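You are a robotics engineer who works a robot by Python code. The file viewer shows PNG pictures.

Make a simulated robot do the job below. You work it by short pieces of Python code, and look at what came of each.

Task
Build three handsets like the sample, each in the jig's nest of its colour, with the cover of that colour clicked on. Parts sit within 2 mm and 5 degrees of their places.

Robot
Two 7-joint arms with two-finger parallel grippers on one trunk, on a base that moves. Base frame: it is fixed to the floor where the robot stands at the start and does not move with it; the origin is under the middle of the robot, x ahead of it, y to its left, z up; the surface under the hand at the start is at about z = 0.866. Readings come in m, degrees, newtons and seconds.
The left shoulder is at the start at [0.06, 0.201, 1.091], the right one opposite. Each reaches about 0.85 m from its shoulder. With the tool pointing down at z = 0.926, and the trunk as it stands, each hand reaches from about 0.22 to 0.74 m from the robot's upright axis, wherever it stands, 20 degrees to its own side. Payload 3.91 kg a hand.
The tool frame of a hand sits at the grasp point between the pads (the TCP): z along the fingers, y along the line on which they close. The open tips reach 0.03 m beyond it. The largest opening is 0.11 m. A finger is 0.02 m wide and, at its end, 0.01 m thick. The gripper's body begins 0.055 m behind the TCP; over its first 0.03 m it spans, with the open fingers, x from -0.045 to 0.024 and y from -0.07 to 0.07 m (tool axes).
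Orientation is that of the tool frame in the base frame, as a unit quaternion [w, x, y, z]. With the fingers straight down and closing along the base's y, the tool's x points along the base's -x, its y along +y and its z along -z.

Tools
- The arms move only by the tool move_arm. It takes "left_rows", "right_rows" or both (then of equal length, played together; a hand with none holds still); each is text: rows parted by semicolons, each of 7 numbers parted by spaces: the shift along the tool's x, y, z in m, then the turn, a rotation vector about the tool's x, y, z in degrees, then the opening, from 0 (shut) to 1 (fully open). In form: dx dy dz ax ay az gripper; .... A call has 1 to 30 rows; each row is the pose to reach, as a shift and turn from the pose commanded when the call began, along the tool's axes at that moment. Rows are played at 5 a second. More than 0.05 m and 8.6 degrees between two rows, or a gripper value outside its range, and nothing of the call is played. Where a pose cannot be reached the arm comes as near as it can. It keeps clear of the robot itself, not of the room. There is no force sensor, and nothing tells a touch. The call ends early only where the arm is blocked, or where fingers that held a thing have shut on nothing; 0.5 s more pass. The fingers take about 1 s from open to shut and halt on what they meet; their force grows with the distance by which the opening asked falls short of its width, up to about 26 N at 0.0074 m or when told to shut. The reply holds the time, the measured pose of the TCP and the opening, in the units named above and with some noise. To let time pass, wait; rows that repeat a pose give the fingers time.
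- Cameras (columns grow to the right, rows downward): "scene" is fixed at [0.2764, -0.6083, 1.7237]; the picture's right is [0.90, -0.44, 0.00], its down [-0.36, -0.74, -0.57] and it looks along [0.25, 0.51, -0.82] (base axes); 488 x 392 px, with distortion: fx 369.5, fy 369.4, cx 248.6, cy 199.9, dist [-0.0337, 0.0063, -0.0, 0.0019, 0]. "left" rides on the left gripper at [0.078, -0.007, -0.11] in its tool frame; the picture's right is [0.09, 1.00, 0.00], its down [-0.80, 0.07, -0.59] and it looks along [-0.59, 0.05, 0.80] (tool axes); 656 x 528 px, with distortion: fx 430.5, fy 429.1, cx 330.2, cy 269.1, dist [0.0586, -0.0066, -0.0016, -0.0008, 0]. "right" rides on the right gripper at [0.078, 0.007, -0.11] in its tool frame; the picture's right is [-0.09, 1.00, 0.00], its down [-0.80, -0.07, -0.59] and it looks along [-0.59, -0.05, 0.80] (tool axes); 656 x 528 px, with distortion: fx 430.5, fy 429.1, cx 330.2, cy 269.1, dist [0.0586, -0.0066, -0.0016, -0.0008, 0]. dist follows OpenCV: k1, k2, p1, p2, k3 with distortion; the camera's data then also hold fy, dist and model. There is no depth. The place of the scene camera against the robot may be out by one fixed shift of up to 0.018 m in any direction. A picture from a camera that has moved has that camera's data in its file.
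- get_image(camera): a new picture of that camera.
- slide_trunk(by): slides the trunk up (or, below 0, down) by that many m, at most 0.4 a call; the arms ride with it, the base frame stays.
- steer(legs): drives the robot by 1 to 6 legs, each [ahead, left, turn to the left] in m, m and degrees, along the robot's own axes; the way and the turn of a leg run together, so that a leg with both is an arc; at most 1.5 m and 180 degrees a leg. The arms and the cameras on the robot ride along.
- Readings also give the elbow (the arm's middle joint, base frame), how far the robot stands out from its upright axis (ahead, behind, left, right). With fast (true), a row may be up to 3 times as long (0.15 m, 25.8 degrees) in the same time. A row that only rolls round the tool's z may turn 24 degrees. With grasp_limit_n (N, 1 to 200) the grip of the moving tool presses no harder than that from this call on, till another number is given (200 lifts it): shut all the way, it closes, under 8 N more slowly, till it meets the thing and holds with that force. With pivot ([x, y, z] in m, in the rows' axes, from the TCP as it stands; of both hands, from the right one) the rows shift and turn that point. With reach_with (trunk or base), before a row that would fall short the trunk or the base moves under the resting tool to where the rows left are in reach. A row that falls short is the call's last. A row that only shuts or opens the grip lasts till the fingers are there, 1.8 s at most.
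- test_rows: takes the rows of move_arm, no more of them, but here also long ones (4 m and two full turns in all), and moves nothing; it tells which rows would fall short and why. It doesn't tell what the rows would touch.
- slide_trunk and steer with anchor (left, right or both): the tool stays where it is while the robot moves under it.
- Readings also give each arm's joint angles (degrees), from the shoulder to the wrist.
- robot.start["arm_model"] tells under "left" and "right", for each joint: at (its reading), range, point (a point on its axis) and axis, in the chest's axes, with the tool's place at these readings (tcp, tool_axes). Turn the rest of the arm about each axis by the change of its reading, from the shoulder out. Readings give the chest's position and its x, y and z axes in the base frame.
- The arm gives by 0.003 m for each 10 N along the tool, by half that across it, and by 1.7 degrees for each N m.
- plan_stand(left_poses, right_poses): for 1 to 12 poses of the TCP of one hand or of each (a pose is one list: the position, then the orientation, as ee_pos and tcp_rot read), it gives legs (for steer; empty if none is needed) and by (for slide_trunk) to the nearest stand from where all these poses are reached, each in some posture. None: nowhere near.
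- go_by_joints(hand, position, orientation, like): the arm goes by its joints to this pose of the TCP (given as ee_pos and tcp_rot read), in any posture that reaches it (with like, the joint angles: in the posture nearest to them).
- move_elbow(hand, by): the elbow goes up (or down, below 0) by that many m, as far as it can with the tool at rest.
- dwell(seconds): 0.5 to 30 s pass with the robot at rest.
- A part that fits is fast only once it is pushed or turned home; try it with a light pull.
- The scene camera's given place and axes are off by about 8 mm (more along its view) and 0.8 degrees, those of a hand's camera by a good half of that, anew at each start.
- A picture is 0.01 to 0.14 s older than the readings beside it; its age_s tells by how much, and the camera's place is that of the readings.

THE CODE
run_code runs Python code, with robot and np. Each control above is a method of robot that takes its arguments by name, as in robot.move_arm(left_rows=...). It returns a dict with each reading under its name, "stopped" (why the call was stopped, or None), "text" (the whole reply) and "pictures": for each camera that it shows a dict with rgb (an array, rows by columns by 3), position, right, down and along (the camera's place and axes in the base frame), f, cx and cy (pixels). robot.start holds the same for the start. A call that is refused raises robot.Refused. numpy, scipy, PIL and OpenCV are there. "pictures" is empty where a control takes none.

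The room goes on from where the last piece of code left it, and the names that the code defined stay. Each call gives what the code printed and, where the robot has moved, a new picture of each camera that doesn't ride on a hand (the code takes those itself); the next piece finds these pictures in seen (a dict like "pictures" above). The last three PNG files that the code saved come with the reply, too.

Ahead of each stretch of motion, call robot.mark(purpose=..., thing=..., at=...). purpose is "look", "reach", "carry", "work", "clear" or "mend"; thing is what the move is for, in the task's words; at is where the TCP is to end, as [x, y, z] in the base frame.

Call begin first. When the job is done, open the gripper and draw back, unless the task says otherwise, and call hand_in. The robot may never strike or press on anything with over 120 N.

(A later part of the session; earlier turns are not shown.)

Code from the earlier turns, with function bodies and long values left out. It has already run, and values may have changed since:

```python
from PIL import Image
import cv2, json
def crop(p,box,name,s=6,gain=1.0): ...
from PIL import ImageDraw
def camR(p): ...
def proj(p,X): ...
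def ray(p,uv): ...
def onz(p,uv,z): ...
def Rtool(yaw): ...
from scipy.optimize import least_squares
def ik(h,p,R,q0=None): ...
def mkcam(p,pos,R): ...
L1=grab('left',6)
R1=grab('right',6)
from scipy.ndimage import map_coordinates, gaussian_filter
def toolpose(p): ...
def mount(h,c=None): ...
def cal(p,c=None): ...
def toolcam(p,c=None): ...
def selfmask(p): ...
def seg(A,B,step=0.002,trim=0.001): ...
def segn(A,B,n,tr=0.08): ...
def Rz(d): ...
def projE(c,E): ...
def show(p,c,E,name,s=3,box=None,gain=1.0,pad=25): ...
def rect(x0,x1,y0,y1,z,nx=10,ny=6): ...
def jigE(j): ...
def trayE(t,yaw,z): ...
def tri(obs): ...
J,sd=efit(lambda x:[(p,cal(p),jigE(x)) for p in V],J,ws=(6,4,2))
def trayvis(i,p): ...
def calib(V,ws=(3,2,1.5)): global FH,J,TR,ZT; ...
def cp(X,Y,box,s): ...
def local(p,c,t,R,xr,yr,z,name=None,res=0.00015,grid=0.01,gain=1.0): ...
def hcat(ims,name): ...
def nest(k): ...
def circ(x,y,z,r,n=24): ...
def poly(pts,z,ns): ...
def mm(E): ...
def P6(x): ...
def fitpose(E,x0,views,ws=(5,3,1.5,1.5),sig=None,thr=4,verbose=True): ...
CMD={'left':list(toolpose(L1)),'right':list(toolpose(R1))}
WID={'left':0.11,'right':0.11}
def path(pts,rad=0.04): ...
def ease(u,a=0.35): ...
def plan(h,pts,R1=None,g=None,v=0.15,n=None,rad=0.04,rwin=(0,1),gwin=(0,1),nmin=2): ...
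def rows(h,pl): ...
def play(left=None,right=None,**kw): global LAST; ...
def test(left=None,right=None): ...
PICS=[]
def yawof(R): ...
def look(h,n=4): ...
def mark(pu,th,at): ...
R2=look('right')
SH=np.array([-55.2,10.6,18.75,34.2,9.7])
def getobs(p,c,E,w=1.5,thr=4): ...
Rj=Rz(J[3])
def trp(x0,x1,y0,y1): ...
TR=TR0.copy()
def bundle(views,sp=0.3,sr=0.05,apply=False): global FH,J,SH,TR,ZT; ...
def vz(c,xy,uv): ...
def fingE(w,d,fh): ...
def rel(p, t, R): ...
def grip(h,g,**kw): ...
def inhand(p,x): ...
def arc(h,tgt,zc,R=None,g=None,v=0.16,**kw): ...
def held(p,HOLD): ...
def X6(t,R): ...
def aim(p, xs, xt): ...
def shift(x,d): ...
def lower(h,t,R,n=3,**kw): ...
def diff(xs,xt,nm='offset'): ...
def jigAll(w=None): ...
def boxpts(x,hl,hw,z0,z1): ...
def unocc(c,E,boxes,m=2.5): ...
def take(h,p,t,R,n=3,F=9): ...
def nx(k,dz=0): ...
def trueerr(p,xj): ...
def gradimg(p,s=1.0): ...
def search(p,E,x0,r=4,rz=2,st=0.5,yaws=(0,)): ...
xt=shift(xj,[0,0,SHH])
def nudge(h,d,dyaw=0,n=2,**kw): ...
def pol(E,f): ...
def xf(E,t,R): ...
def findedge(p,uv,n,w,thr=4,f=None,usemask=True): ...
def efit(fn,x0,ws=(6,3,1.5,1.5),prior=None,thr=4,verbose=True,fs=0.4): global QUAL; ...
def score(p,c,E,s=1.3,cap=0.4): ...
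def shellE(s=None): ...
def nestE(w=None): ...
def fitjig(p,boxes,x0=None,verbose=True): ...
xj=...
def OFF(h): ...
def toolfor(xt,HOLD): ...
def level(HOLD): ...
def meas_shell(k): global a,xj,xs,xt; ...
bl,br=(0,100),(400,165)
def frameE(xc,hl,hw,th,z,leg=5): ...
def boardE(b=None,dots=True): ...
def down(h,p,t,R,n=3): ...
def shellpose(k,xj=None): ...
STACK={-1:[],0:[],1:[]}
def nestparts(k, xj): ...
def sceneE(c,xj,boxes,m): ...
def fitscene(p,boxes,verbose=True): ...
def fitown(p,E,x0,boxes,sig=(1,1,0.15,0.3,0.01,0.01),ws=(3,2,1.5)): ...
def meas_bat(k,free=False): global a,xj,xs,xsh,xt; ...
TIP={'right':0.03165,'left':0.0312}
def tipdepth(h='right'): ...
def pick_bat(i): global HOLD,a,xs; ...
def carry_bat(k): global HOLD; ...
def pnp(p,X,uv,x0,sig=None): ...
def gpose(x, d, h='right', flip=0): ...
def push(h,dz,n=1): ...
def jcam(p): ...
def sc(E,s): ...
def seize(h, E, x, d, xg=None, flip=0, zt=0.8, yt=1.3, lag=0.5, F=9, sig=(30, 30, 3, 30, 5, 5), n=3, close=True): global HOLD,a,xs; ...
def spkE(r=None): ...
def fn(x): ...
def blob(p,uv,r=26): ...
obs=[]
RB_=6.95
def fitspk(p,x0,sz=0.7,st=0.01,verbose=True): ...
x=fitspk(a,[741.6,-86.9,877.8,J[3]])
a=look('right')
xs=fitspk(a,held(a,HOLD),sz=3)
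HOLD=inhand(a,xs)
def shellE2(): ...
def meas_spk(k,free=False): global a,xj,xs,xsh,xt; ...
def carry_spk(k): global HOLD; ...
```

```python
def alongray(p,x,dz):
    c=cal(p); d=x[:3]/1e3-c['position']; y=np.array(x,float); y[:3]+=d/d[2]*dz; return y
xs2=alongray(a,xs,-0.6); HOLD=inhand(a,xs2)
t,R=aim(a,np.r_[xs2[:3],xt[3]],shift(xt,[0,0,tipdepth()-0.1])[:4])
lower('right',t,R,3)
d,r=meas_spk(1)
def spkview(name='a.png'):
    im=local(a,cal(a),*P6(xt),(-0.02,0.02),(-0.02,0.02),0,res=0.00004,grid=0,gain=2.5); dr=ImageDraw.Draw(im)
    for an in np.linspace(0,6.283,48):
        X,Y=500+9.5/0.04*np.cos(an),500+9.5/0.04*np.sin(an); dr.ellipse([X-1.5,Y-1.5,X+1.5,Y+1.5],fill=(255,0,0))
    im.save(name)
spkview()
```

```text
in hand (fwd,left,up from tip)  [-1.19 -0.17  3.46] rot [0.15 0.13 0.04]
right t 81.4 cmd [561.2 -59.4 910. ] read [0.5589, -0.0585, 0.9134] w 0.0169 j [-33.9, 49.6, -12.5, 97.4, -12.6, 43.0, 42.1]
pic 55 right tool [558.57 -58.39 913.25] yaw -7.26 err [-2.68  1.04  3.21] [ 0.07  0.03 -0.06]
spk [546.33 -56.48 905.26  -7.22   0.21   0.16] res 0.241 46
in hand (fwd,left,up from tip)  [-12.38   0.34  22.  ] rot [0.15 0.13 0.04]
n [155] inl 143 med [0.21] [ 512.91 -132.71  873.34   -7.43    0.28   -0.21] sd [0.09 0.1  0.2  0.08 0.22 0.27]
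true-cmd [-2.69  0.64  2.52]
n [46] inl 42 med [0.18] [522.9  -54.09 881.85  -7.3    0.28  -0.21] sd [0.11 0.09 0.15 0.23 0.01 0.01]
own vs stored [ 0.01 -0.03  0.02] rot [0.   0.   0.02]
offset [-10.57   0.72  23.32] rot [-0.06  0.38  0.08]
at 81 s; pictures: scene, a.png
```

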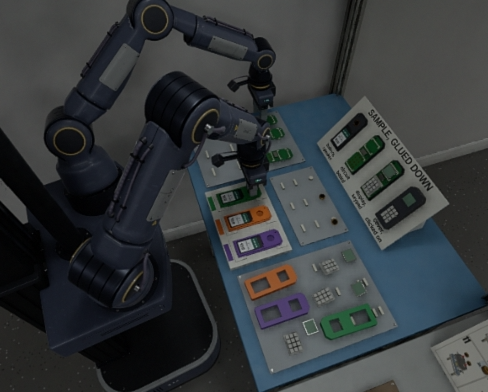

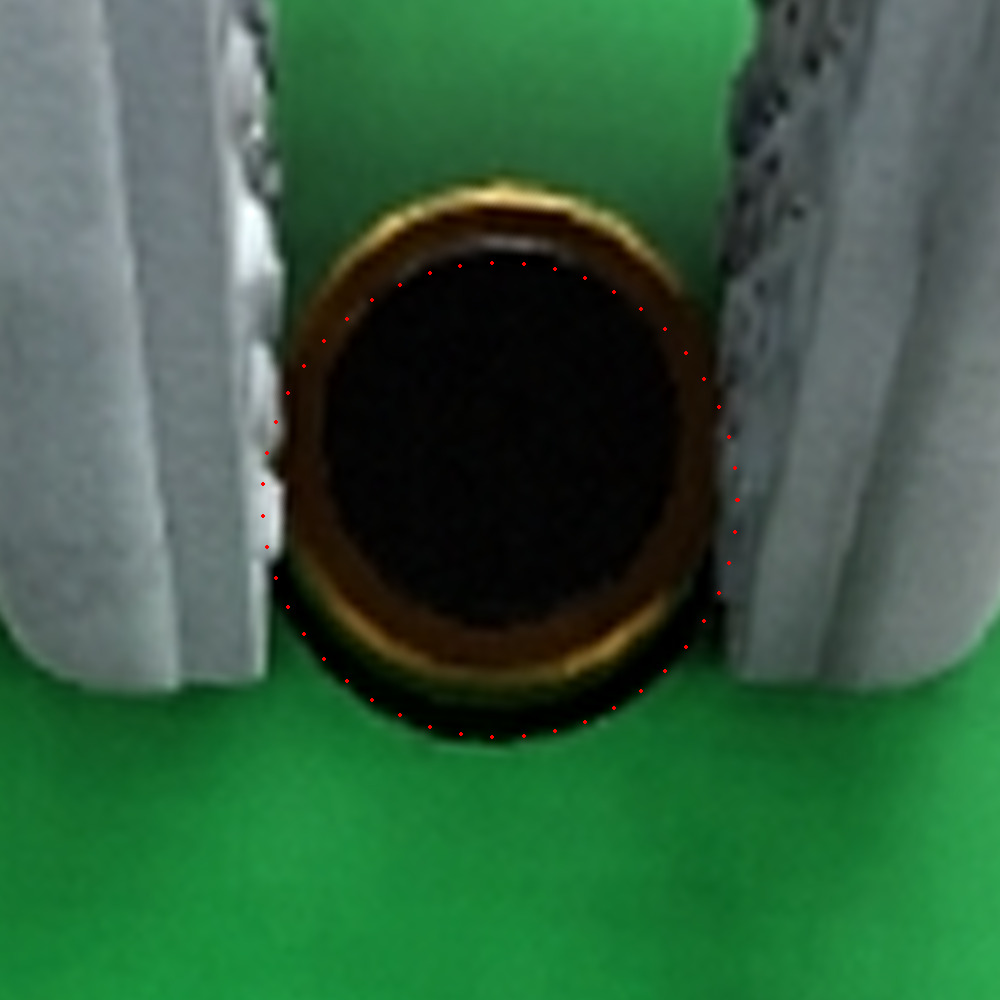

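```python
diff(held(a,HOLD),xt)
def blob(p,uv,r=26):
    u,v=int(uv[0]),int(uv[1]); s=4; A=p['rgbf'][v-r:v+r,u-r:u+r].astype(np.float32); A=cv2.resize(A,None,fx=s,fy=s,interpolation=cv2.INTER_CUBIC)
    Rr=A[...,0]; c0=np.median(Rr[r*s-8:r*s+8,r*s-8:r*s+8]); pts=[]; th=np.clip(c0*1.2,7,18)
    for an in np.linspace(0,2*np.pi,48,endpoint=False):
        t=np.arange(4,r*s-1,0.5); pr=map_coordinates(Rr,[r*s+t*np.sin(an),r*s+t*np.cos(an)],order=1)
        i=np.argmax(pr>c0+th)
        if i==0: continue
        hi=pr[i:i+14].max(); j=max(0,i-10)+np.argmax(pr[max(0,i-10):]>(c0+hi)/2)
        pts.append([u-r+(r*s+t[j]*np.cos(an)+0.5)/s-0.5,v-r+(r*s+t[j]*np.sin(an)+0.5)/s-0.5])
    return np.array(pts)
mark('clear','speaker',CMD['right'][0]+[0,0,0.03])
grip('right',0.024)
d,r=meas_spk(1,True); spkview()
```

```text
offset [0.54 0.15 4.73] rot [-0.06  0.38  0.08]
right t 82.2 cmd [561.2 -59.4 910. ] read [0.5592, -0.0591, 0.9136] w 0.0238 j [-33.8, 49.6, -12.5, 97.2, -12.6, 43.1, 42.0]
pic 56 right tool [559.85 -59.36 912.24] yaw -7.35 err [-1.39  0.07  2.2 ] [-0.01  0.12 -0.15]
spk [556.81 -59.07 881.8   -7.31   0.13   0.25] res 0.038 48
in hand (fwd,left,up from tip)  [-2.99 -0.09 -0.44] rot [0.15 0.13 0.04]
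n [152] inl 131 med [0.23] [ 513.5  -133.47  872.4    -7.63    0.29   -0.11] sd [0.1  0.1  0.2  0.09 0.23 0.29]
true-cmd [-2.31  0.6   2.51]
n [45] inl 40 med [0.17] [523.8  -54.89 880.9   -7.49   0.29  -0.11] sd [0.11 0.09 0.15 0.24 0.01 0.01]
own vs stored [ 0.05 -0.03  0.01] rot [0.   0.   0.03]
offset [-0.92  0.16  0.83] rot [-0.16  0.36  0.18]
at 82 s; pictures: scene, a.png
```

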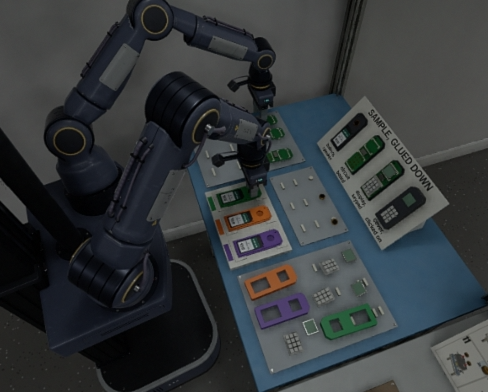

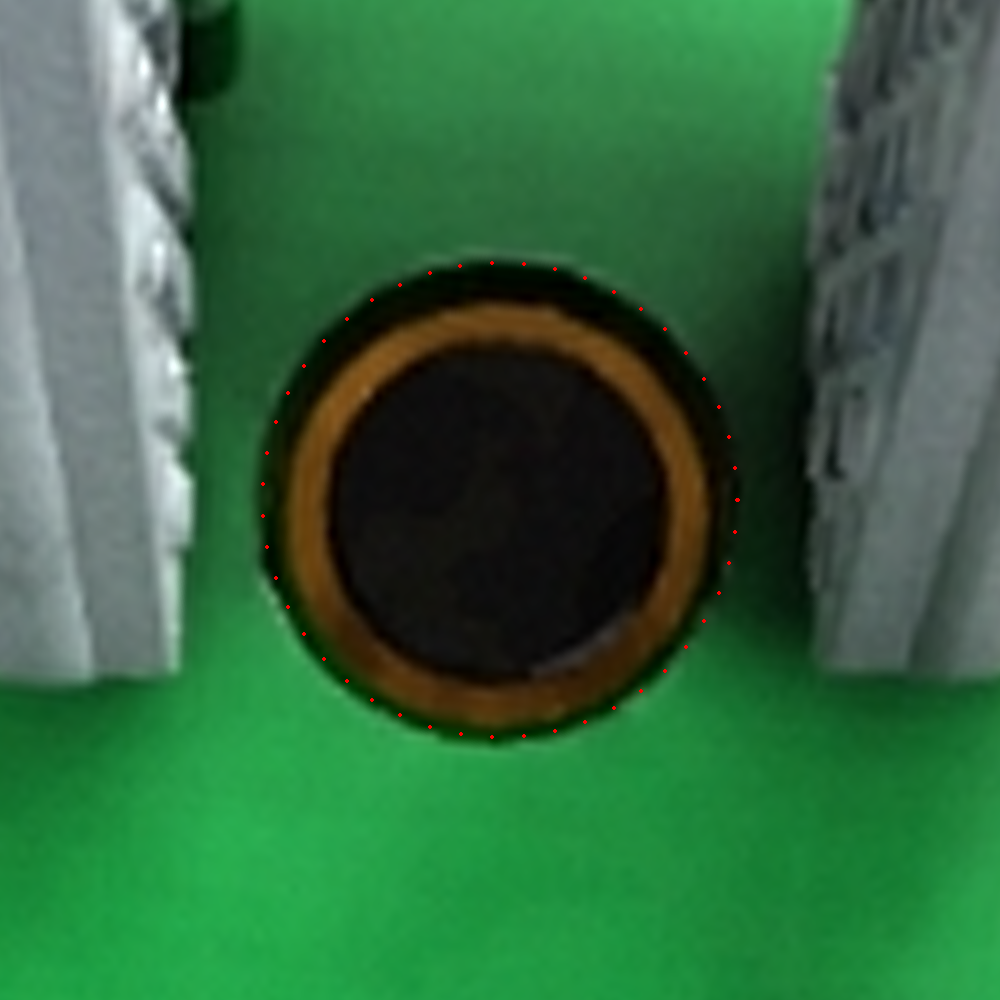

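```python
RB_=7.0; STACK[1].append('spk')
tgt=np.array([0.730,-0.1608,0.8778+TIP['right']+0.008]); mark('reach','speaker',tgt-[0,0,0.012])
play(right=arc('right',tgt,0.95,Rtool(J[3]),0.028,v=0.12))
a=look('right'); RS=a; x=fitspk(a,[730,-160.8,877.8,J[3]],sz=1); inhand(a,x)
crop(a,(0,0,656,360),'b.png',2,1.3)
def seize_spk(x):
    global a,xs,HOLD
    down('right',a,*gpose(x,[0,0,-2.3]))
    a=look('right'); xs=fitspk(a,x,sz=1.5); HOLD=inhand(a,xs)
    assert 2.8<tipdepth()<5.6 and abs(HOLD[0][1])<0.0016
    grip('right',0,grasp_limit_n=9)
    a=look('right'); xs=fitspk(a,held(a,HOLD),sz=1); HOLD=inhand(a,xs); assert abs(WID['right']-0.017)<0.001
seize_spk(x)
def meas_spk(k,free=False):
    global a,xs,xj,xt,xsh
    a=look('right'); x0=held(a,HOLD)
    if free: x0=shift(x0,[0,0,-5])
    xs=fitspk(a,x0,sz=3 if free else 0.1); inhand(a,xs); B=[boxpts(xs,9,9,-5,0)]
    xj=fitscene(a,B); xsh=fitown(a,shellE(),shellpose(k,xj),B); xt=shift(xsh,[SH[3],0,0]); return diff(xs,xt)
carry_spk(0); spkview()
```

```text
right t 85.4 cmd [ 731.9 -161.6  915.2] read [0.7296, -0.1619, 0.9166] w 0.028 j [-14.0, 62.0, -11.3, 58.9, -11.1, 63.1, 21.0]
pic 57 right tool [ 730.44 -160.63  915.49] yaw -7.33 err [-1.46  0.97  0.34] [-0.01  0.24 -0.05]
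spk [ 731.35 -160.42  875.69   -7.27    0.      0.  ] res 0.048 48
in hand (fwd,left,up from tip)  [ 1.04  0.34 -9.8 ] rot [ 0.04 -0.23  0.05]
right t 86.4 cmd [ 732.8 -161.4  903. ] read [0.7307, -0.1607, 0.9055] w 0.028 j [-13.9, 63.0, -11.5, 59.3, -11.3, 61.3, 21.3]
pic 58 right tool [ 731.43 -160.44  905.17] yaw -7.28 err [-1.38  0.95  2.12] [-0.26  0.02 -0.06]
spk [ 731.75 -160.99  877.13   -7.27   -0.      0.  ] res 0.046 48
in hand (fwd,left,up from tip)  [ 0.26 -0.39  1.95] rot [0.22 0.25 0.01]
right t 87.9 cmd [ 732.8 -161.4  903. ] read [0.7307, -0.1603, 0.9056] w 0.0172 j [-13.8, 63.1, -11.4, 59.0, -11.2, 61.6, 21.2]
pic 59 right tool [ 730.95 -161.16  904.74] yaw -7.28 err [-1.86  0.24  1.69] [-0.16  0.17 -0.06]
spk [ 731.7  -161.38  876.67   -7.27    0.08    0.16] res 0.037 48
in hand (fwd,left,up from tip)  [ 0.74 -0.06  1.92] rot [0.22 0.25 0.01]
right t 90.6 cmd [ 547.4 -138.   915.6] read [0.5447, -0.1383, 0.9176] w 0.0172 j [-27.7, 41.6, -15.0, 106.4, -15.1, 39.3, 35.3]
pic 60 right tool [ 544.73 -136.68  917.9 ] yaw -7.25 err [-2.71  1.27  2.25] [-0.08 -0.06 -0.07]
spk [ 545.43 -136.87  889.85   -7.24    0.15    0.18] res 0.035 48
in hand (fwd,left,up from tip)  [ 0.68 -0.06  1.95] rot [0.22 0.25 0.01]
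n [253] inl 214 med [0.2] [ 512.73 -132.97  873.29   -7.47    0.07    0.22] sd [0.06 0.04 0.08 0.04 0.06 0.14]
true-cmd [-2.66  1.02  2.26]
n [51] inl 51 med [0.13] [ 511.91 -132.58  881.43   -7.35    0.07    0.22] sd [0.11 0.08 0.14 0.22 0.01 0.01]
own vs stored [-0.25 -0.02  0.03] rot [-0.    0.    0.03]
offset [-0.44  0.05  8.56] rot [ 0.08 -0.04  0.1 ]
in hand (fwd,left,up from tip)  [ 0.68 -0.06  1.95] rot [0.22 0.25 0.01]
at 91 s; pictures: scene, b.png, a.png
```

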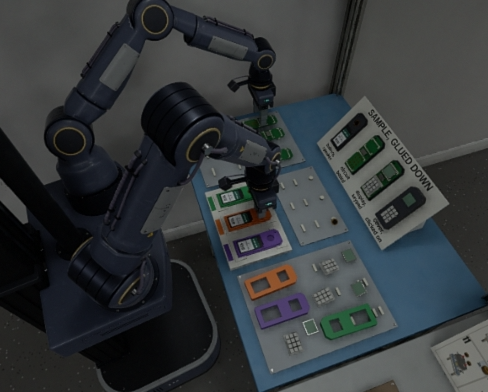

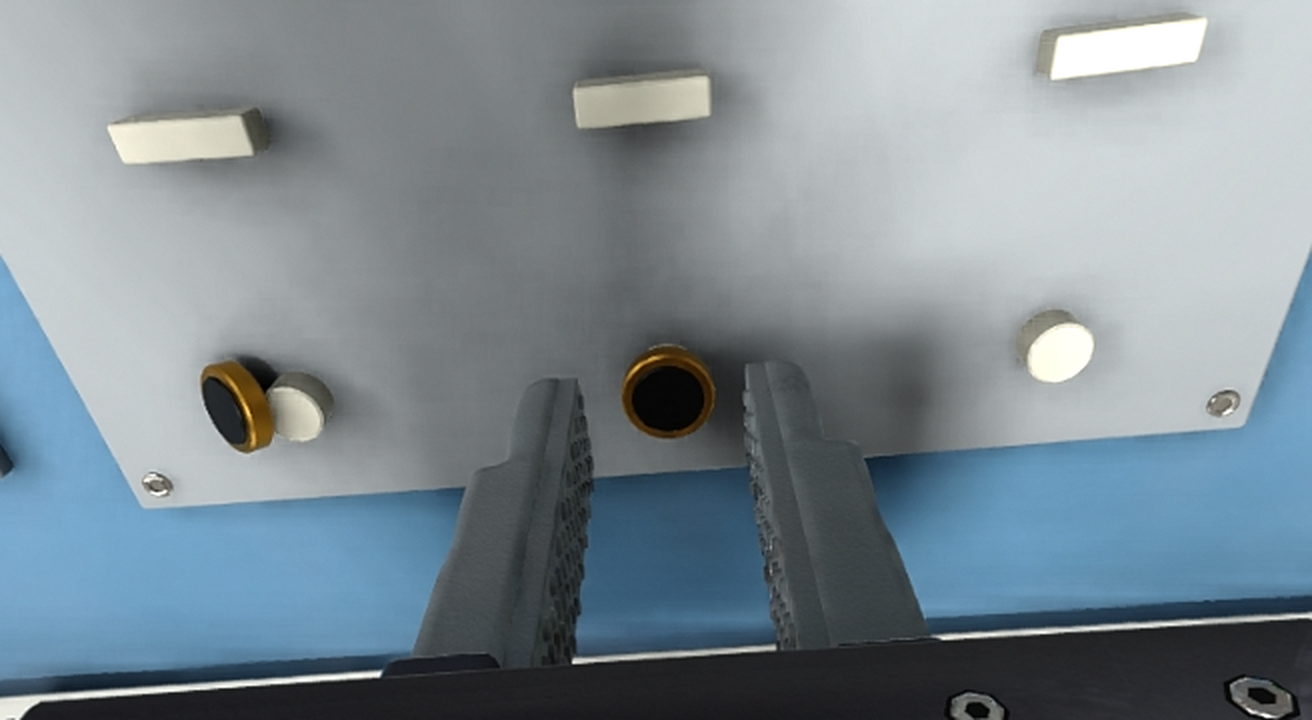

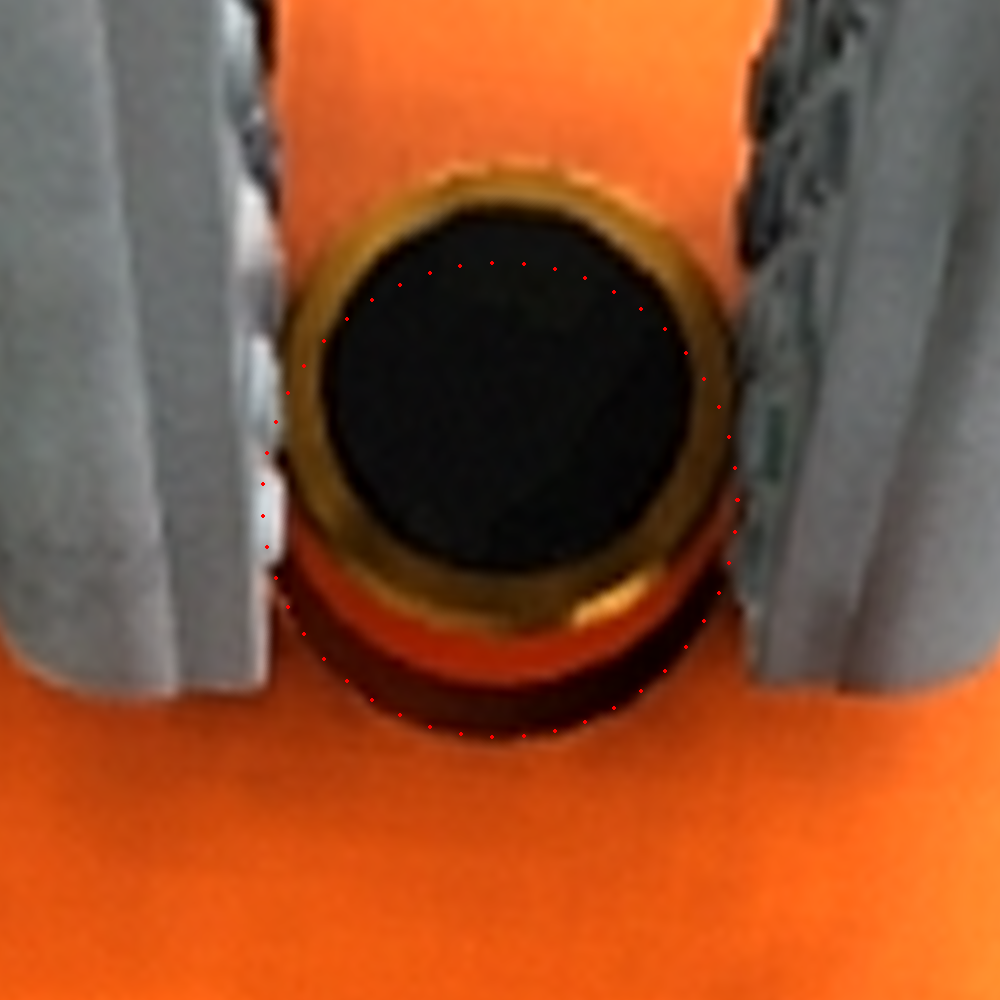

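```python
def set_spk(k):
    t,R=aim(a,np.r_[xs[:3],xt[3]],shift(xt,[0,0,tipdepth()-0.1])[:4])
    lower('right',t,R,3); d,r=meas_spk(k)
    if np.hypot(d[0],d[1])<0.9 and d[2]<5.6:
        mark('clear','speaker',CMD['right'][0]+[0,0,0.03]); grip('right',0.024); d,r=meas_spk(k,True)
    spkview()
set_spk(0)
vs=[PICS[57],PICS[58],PICS[59],PICS[23],R1,R2]
R2['um']=False
X,e=tri([(cal(PICS[57]),np.array([225,411])/2-0.5),(cal(R1),cp(182,691,br,6)),(cal(R2),cp(455,446,(600,215),14))]); print(X,e)
def fn(x):
    return [(q,cal(q),xf(spkE(),*P6(np.r_[x[:3]+x[5+3*i:8+3*i],0,x[3:5]]))) for i,q in enumerate(vs)]
x,sd=efit(fn,np.r_[X*1e3,37,-15,np.zeros(18)],(3,2,1.5,1.5),lambda x:x[5:]/2.5); print(x.round(2),sd.round(2)); K3=np.r_[x[:3],0,x[3:5]]
ims=[]
for q,c,E in fn(x)[1:]:
    show(q,c,E,'b.png',pad=14); ims.append(Image.open('b.png').copy())
hcat(ims,'b.png'); crop(PICS[58],(70,170,180,260),'c.png',10,1.4)
```

```text
right t 91.4 cmd [ 547.9 -138.   910.5] read [0.545, -0.1368, 0.9144] w 0.0172 j [-27.4, 42.4, -15.0, 106.4, -15.1, 38.6, 35.3]
pic 61 right tool [ 546.37 -137.92  911.27] yaw -7.24 err [-1.48  0.12  0.78] [-0.12 -0.03 -0.06]
spk [ 547.03 -138.23  883.24   -7.23    0.11    0.21] res 0.037 48
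in hand (fwd,left,up from tip)  [ 0.67 -0.16  1.98] rot [0.22 0.25 0.01]
n [247] inl 203 med [0.23] [ 514.21 -134.06  871.7    -7.47    0.05    0.2 ] sd [0.06 0.04 0.09 0.04 0.06 0.13]
true-cmd [-2.88  0.93  2.37]
n [48] inl 48 med [0.16] [ 513.4  -133.67  879.84   -7.34    0.05    0.2 ] sd [0.11 0.08 0.14 0.22 0.01 0.01]
own vs stored [-0.23 -0.02  0.03] rot [-0.    0.    0.03]
offset [-0.27 -0.22  3.53] rot [0.06 0.01 0.11]
right t 92.0 cmd [ 547.9 -138.   910.5] read [0.5448, -0.1371, 0.9144] w 0.0238 j [-27.4, 42.3, -15.0, 106.4, -15.1, 38.7, 35.2]
pic 62 right tool [ 546.19 -138.19  911.31] yaw -7.25 err [-1.66 -0.14  0.82] [-0.09  0.02 -0.07]
spk [ 546.79 -138.07  879.43   -7.24    0.13    0.25] res 0.041 48
in hand (fwd,left,up from tip)  [ 0.59  0.24 -1.88] rot [0.22 0.25 0.01]
n [240] inl 202 med [0.22] [ 514.2  -134.01  871.79   -7.47    0.03    0.26] sd [0.06 0.04 0.09 0.04 0.06 0.14]
true-cmd [-3.09  0.62  2.35]
n [49] inl 47 med [0.14] [ 513.41 -133.61  879.93   -7.33    0.03    0.26] sd [0.11 0.08 0.14 0.21 0.01 0.01]
own vs stored [-0.22  0.01  0.04] rot [-0.    0.    0.04]
offset [-0.52 -0.17 -0.35] rot [ 0.1  -0.    0.09]
[ 0.71813831 -0.24621911  0.87189988] [array([-0. ,  1.5]), array([ 0. , -0.4]), array([ 0.2, -0.3])]
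n [40, 40, 39, 18, 40, 40] inl 190 med [0.25, 0.23, 0.19, 0.25, 0.18, 0.12] [ 718.58 -247.05  871.66   32.17  -13.45   -0.52    0.53   -0.93    0.19   -0.48   -0.02   -0.57   -1.13   -0.01    0.67   -0.21    0.41    0.29    0.65
    0.41   -0.06    0.63    0.13] [1.32 1.13 1.64 0.61 0.93 1.28 1.46 1.82 1.28 1.46 1.75 1.28 1.46 1.75 1.83 1.16 1.98 1.72 1.29 2.02 1.56 1.6  1.84]
at 92 s; pictures: scene, a.png, c.png
```

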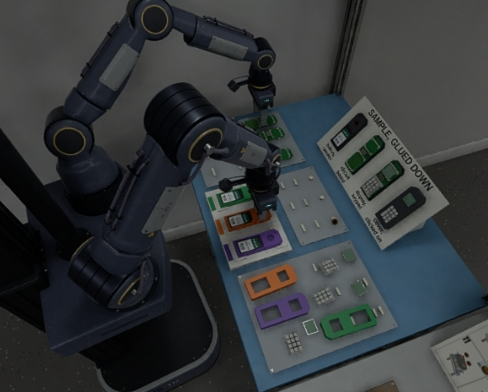

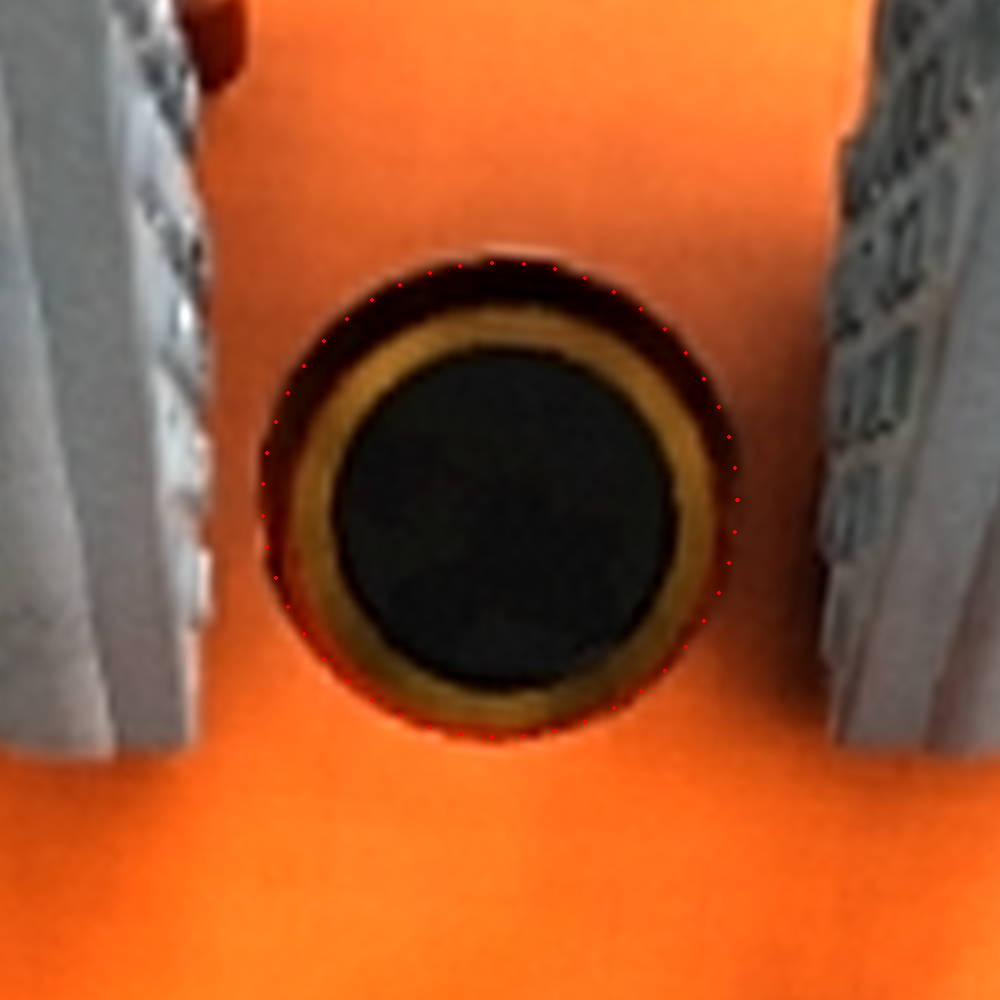

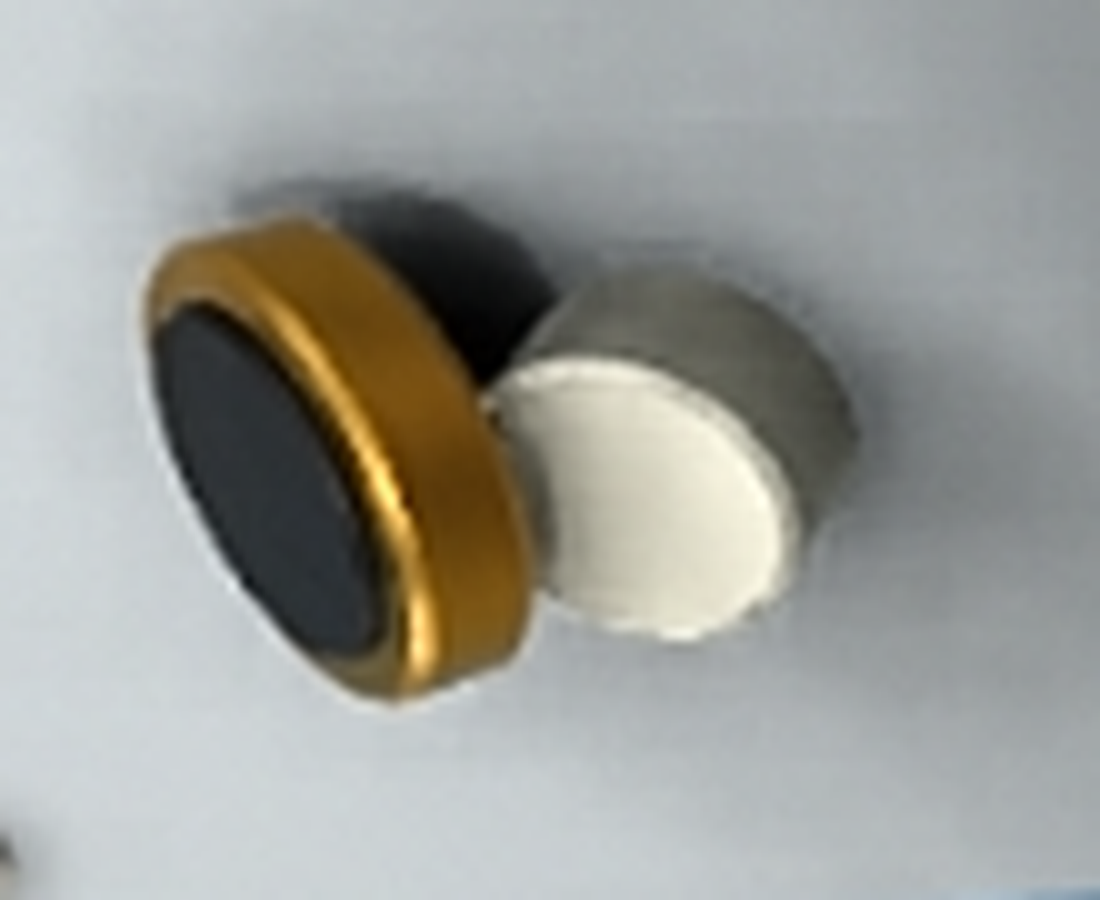

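```python
STACK[0].append('spk')
ang=np.hypot(*K3[4:]); hd=np.degrees(np.arctan2(K3[5],K3[4]))+90
K3g=np.r_[K3[:3],hd,0,-ang]; print(K3g,P6(K3g)[1][:,2],P6(K3)[1][:,2])
t,R=gpose(K3g,[3.5,0,11]); p0=CMD['right'][0]; tc=t-OFF('right')
pl=plan('right',[[p0[0],p0[1],0.955],tc-R[:,2]*0.05,tc],R,0.028,n=18,rwin=(0.1,0.85),gwin=(0.3,0.6),rad=0.05)
test(right=pl)
q,e=ik('right',t-np.array([0.11,-0.041,1.091]),R); print(q.round(0),e)
```

```text
[ 718.58082374 -247.04752763  871.66356317   67.3094622     0.          -34.86727337] [-0.22052663 -0.52743053  0.82047854] [-0.22052663 -0.52743053  0.82047854]
every row is in reach
[ 31.  54.  29.  75. -11.  45. -78.] 0.00023790368034353333
at 92 s; pictures: scene
```

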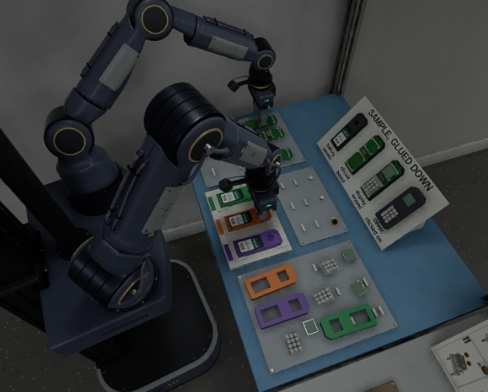

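```python
mark('reach','speaker',gpose(K3g,[3.5,0,-2])[0])
play(right=pl)
a=look('right'); x0=search(a,spkE(),K3g,r=5,rz=0,st=1); x=fitspk(a,x0,sz=2,st=0.7); inhand(a,x)
crop(a,(0,0,656,360),'a.png',2,1.3)
```

```text
right t 95.9 cmd [ 712.5 -266.8  905.1] read [0.7107, -0.267, 0.909] w 0.028 j [31.3, 53.5, 28.8, 76.1, -10.8, 44.8, -77.6]
pic 63 right tool [ 711.2  -267.23  906.67] yaw 67.17 err [-1.35 -0.4   1.56] [-0.21  0.16 -0.09]
spk [ 717.34 -247.78  874.33   67.31    0.42  -36.09] res 0.083 48
in hand (fwd,left,up from tip)  [-1.65  1.83 -8.15] rot [ 0.39 -1.48 -0.01]
at 96 s; pictures: scene, a.png
```

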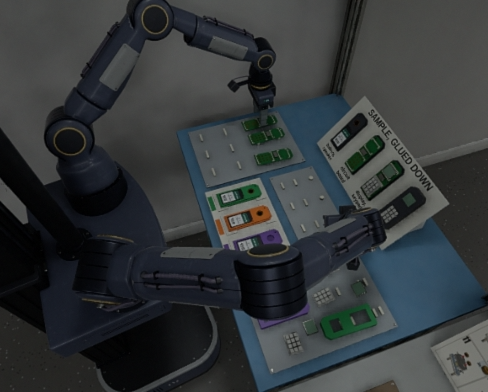

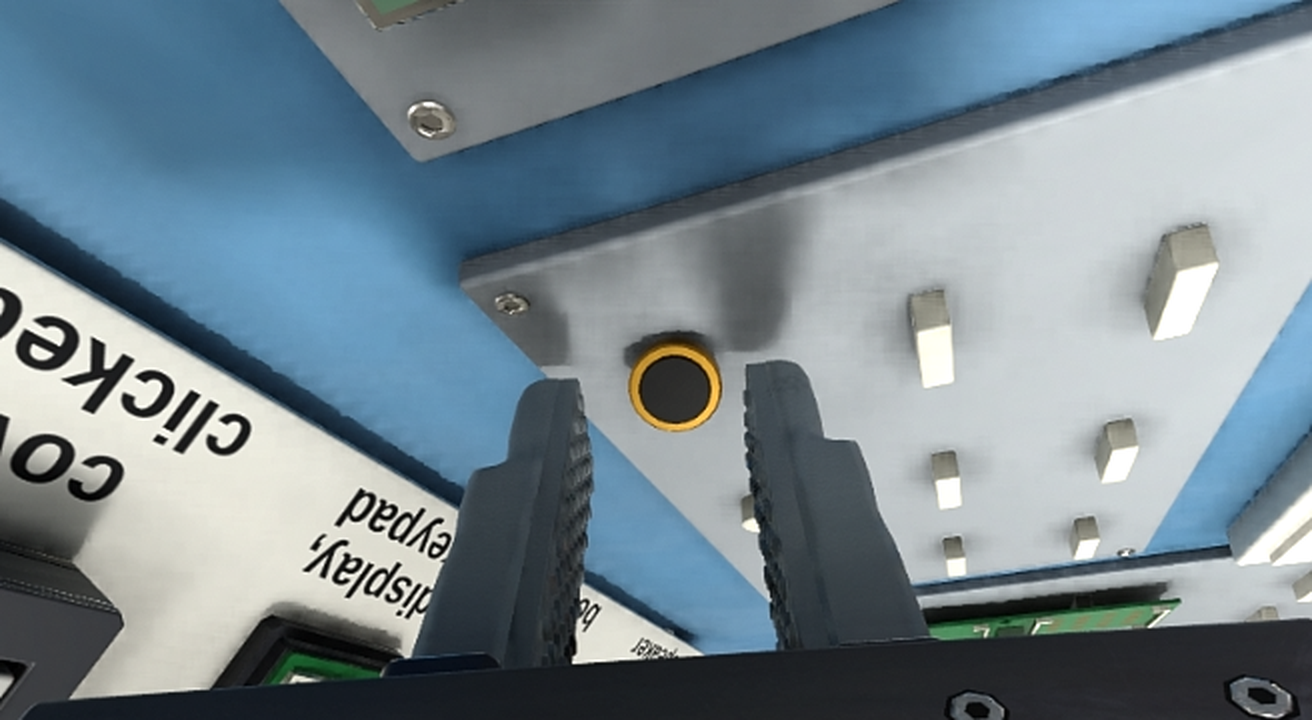

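```python
x=fitspk(a,np.r_[x[:3],K3g[3:]],sz=20,st=0.3); inhand(a,x)
c57=cal(PICS[57]); ca=cal(a)
pts57=[onz(c57,np.array(u)/2-0.5,z)[0] for u,z in (((156,485),0.8635),((144,508),0.863),((107,123),0.871),((123,164),0.871),((245,114),0.871),((257,155),0.871))]
uva=np.array([(511,303),(459,286),(918,329),(953,326),(923,388),(955,383)])/2-0.5
print(proj(ca,np.array(pts57)).round(1)); print(uva)
crop(a,(200,110,500,230),'a.png',5,1.2)
```

```text
spk [ 716.98 -248.57  874.81   67.31    0.08  -35.09] res 0.1 48
in hand (fwd,left,up from tip)  [-2.1   1.85 -7.26] rot [ 0.07 -0.48  0.09]
[[257.1 147.2]
 [233.5 141.1]
 [476.8 159.6]
 [458.9 163.2]
 [477.9 188.6]
 [462.1 191.4]]
[[255.  151. ]
 [229.  142.5]
 [458.5 164. ]
 [476.  162.5]
 [461.  193.5]
 [477.  191. ]]
at 96 s; pictures: a.png
```

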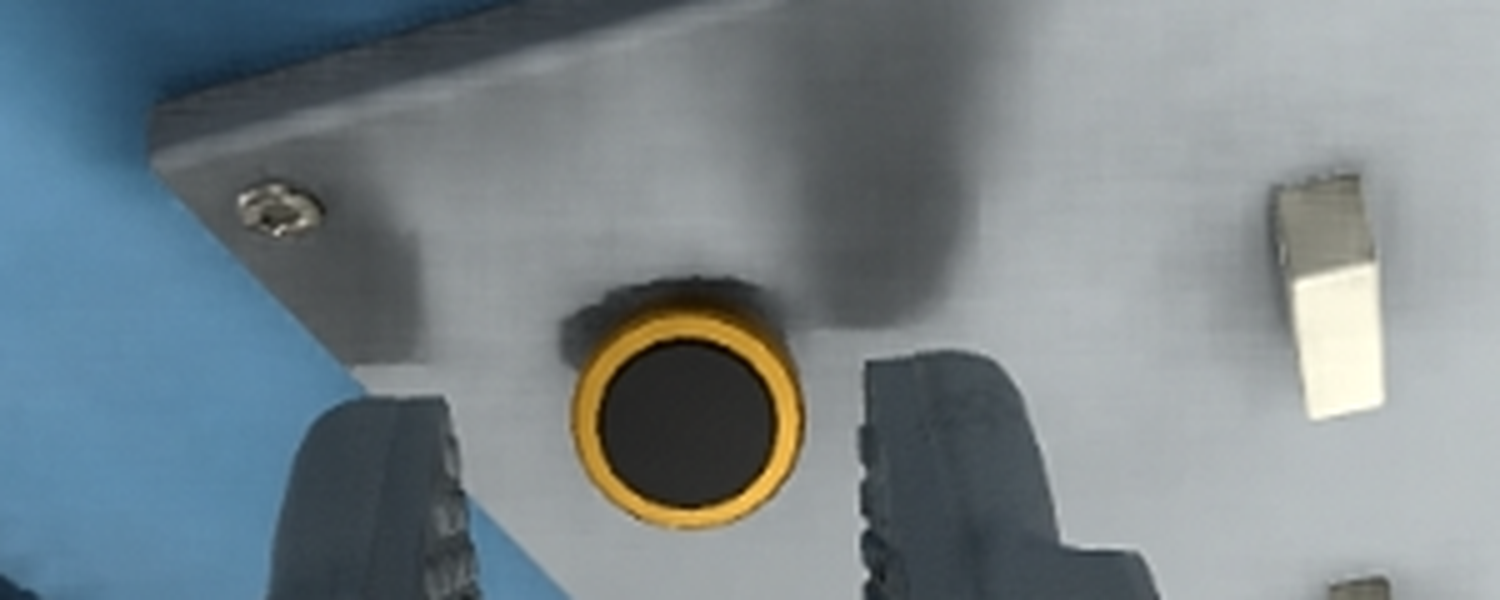

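```python
b=(200,110)
U57=np.array([(156,485),(144,508),(107,123),(123,164),(245,114),(257,155)])/2-0.5
Ua=np.array([cp(*u,b,5) for u in [(280,209),(152,166),(1378,260),(1293,283),(1386,406),(1309,421)]])
xk=fitpose(spkE(),K3,[PICS[57]],ws=(3,2,1.5),sig=[5,5,0.3,0.01,0.1,0.1])
U57=np.vstack([U57,proj(c57,xk[:3]/1e3)]); Ua=np.vstack([Ua,cp(688,424,b,5)])
def f(v):
    c=mkcam(a,ca['position']+v[:3]/1e3,camR(ca)); X=v[3:].reshape(-1,3)/1e3
    return np.r_[(proj(c,X)-Ua).ravel()/0.5,(proj(c57,X)-U57).ravel()/0.5,v[:3]/1.5]
s=least_squares(f,np.r_[0,0,0,np.array(pts57).ravel()*1e3,xk[:3]]); v=s.x; print(v[:3].round(2)); print(v[3:].reshape(-1,3).round(1),abs(s.fun).max())
x=np.r_[v[-3:]-v[:3],K3g[3:]]; inhand(a,x)
```

```text
n [40] inl 28 med [0.27] [ 717.76 -245.93  871.65    0.     32.17  -13.45] sd [0.21 0.22 0.3  0.01 0.1  0.1 ]
[-0.47  0.42 -1.34]
[[ 734.3 -274.5  863.8]
 [ 739.9 -281.3  862.5]
 [ 667.7 -238.3  870.6]
 [ 673.5 -239.2  870.9]
 [ 670.5 -216.5  870.7]
 [ 676.3 -217.6  870.8]
 [ 717.6 -245.7  871.9]] 0.8953914005412282
in hand (fwd,left,up from tip)  [ -0.82   1.78 -10.07] rot [-0.   -0.26  0.12]
at 96 s; pictures: none, as the robot has not moved
```

```python
down('right',a,*gpose(x,[3.3,0,-2.6]))
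a=look('right'); xs=fitspk(a,x,sz=0.3); HOLD=inhand(a,xs); crop(a,(200,110,500,270),'a.png',5,1.2)
```

```text
right t 96.9 cmd [ 714.4 -257.7  896. ] read [0.7118, -0.2592, 0.8982] w 0.028 j [30.8, 54.7, 28.7, 76.4, -10.9, 43.2, -77.6]
pic 64 right tool [ 711.32 -258.17  898.14] yaw 67.08 err [-3.11 -0.46  2.11] [ 0.08  0.03 -0.33]
spk [ 716.96 -246.18  873.8    67.31    0.    -34.87] res 0.097 48
in hand (fwd,left,up from tip)  [-3.2  -0.52  2.48] rot [0.15 0.31 0.19]
at 97 s; pictures: scene, a.png
```

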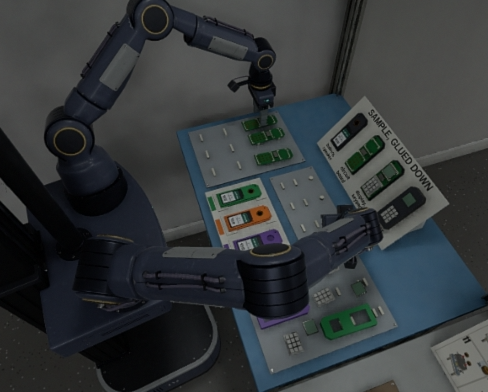

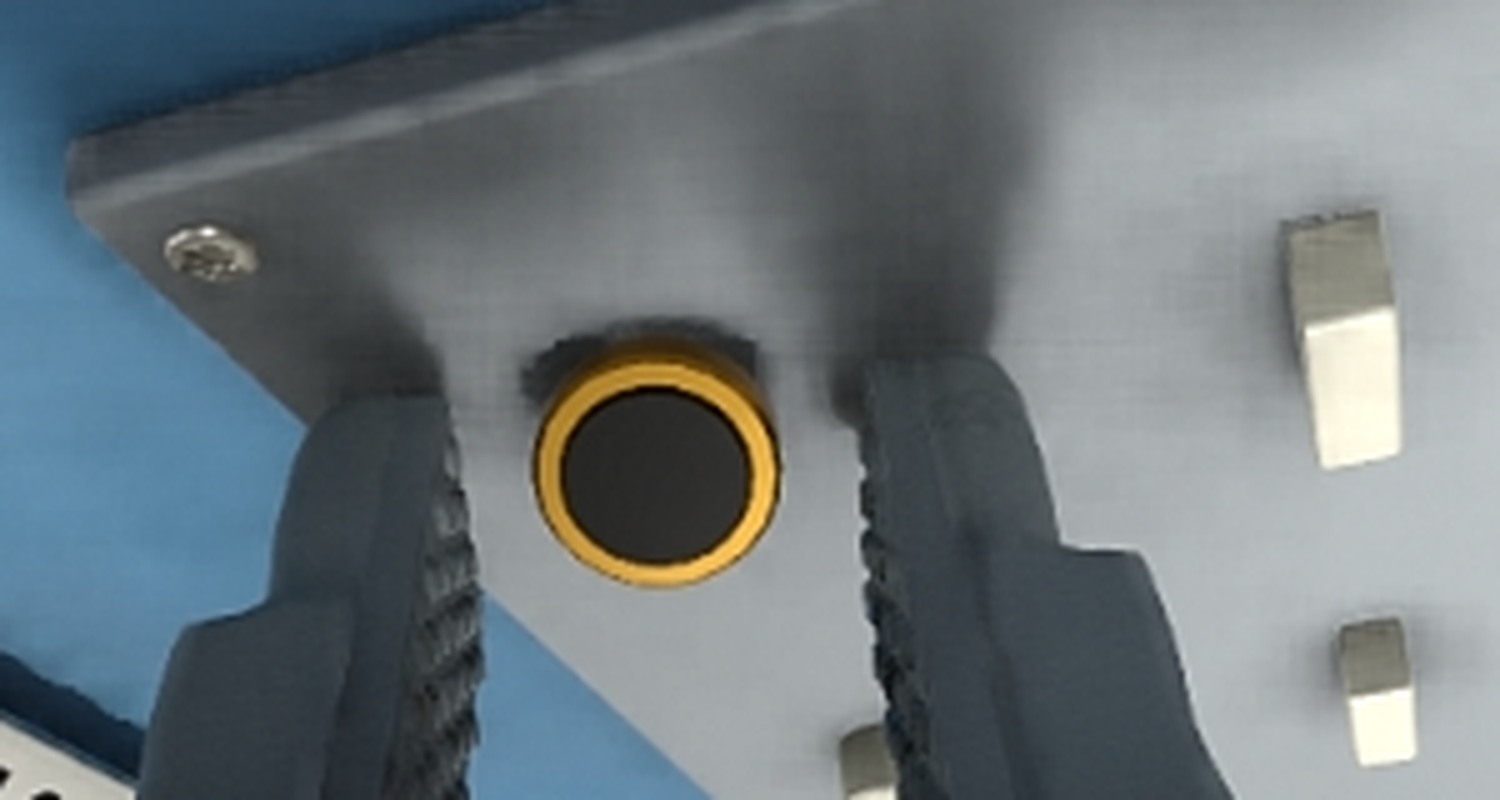

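```python
grip('right',0,grasp_limit_n=9)
a=look('right'); xs=fitspk(a,held(a,HOLD),sz=0.3); HOLD=inhand(a,xs); crop(a,(200,110,500,270),'b.png',4,1.2)
assert abs(WID['right']-0.017)<0.001
t,R=toolfor(shift(shellpose(-1),[SH[3],0,5+4]),level(HOLD)); mark('carry','speaker',t-[0,0,0.004])
p0,R0_=CMD['right']; tc=t-OFF('right')
play(right=plan('right',[p0-R0_[:,2]*0.06,[tc[0],tc[1],0.955],tc],R,n=18,rwin=(0.12,0.85),rad=0.05))
meas_spk(-1); HOLD=inhand(a,xs); xx=fitspk(a,xs,sz=5,st=10); inhand(a,xx); spkview()
```

```text
right t 98.4 cmd [ 714.4 -257.7  896. ] read [0.7119, -0.2579, 0.8982] w 0.0169 j [30.9, 54.6, 28.7, 76.5, -10.9, 43.2, -77.6]
pic 65 right tool [ 712.12 -258.53  898.47] yaw 67.33 err [-2.31 -0.81  2.44] [ 0.12 -0.03 -0.11]
spk [ 716.83 -247.58  874.01   67.54   -0.04  -34.93] res 0.031 48
in hand (fwd,left,up from tip)  [-4.38 -0.1   3.14] rot [0.15 0.31 0.19]
right t 102.3 cmd [ 542.9 -218.9  914.9] read [0.5407, -0.2181, 0.9157] w 0.0168 j [-16.3, 35.7, -14.5, 110.3, -19.0, 37.8, 27.2]
pic 66 right tool [ 540.94 -218.01  916.33] yaw -7.61 err [-2.    0.93  1.4 ] [ 0.2  -0.07 -0.1 ]
spk [ 536.55 -217.47  889.46   -7.42    0.35    0.27] res 0.036 48
in hand (fwd,left,up from tip)  [-4.44 -0.15  3.13] rot [0.15 0.31 0.19]
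n [155] inl 139 med [0.2] [ 513.3  -132.53  873.83   -7.47   -0.07    0.11] sd [0.09 0.06 0.21 0.09 0.18 0.25]
true-cmd [-2.17  0.11  0.71]
n [45] inl 41 med [0.1] [ 502.89 -212.39  882.04   -7.49   -0.07    0.11] sd [0.11 0.08 0.14 0.24 0.01 0.01]
own vs stored [0.01 0.01 0.  ] rot [-0.   -0.    0.03]
offset [-0.18 -0.66  7.49] rot [0.43 0.16 0.07]
in hand (fwd,left,up from tip)  [-4.44 -0.15  3.13] rot [0.15 0.31 0.19]
spk [ 536.42 -217.42  889.77   -7.42   -1.18    1.64] res 0.044 48
in hand (fwd,left,up from tip)  [-4.57 -0.11  3.44] rot [-1.39  1.67  0.18]
at 102 s; pictures: scene, b.png, a.png
```

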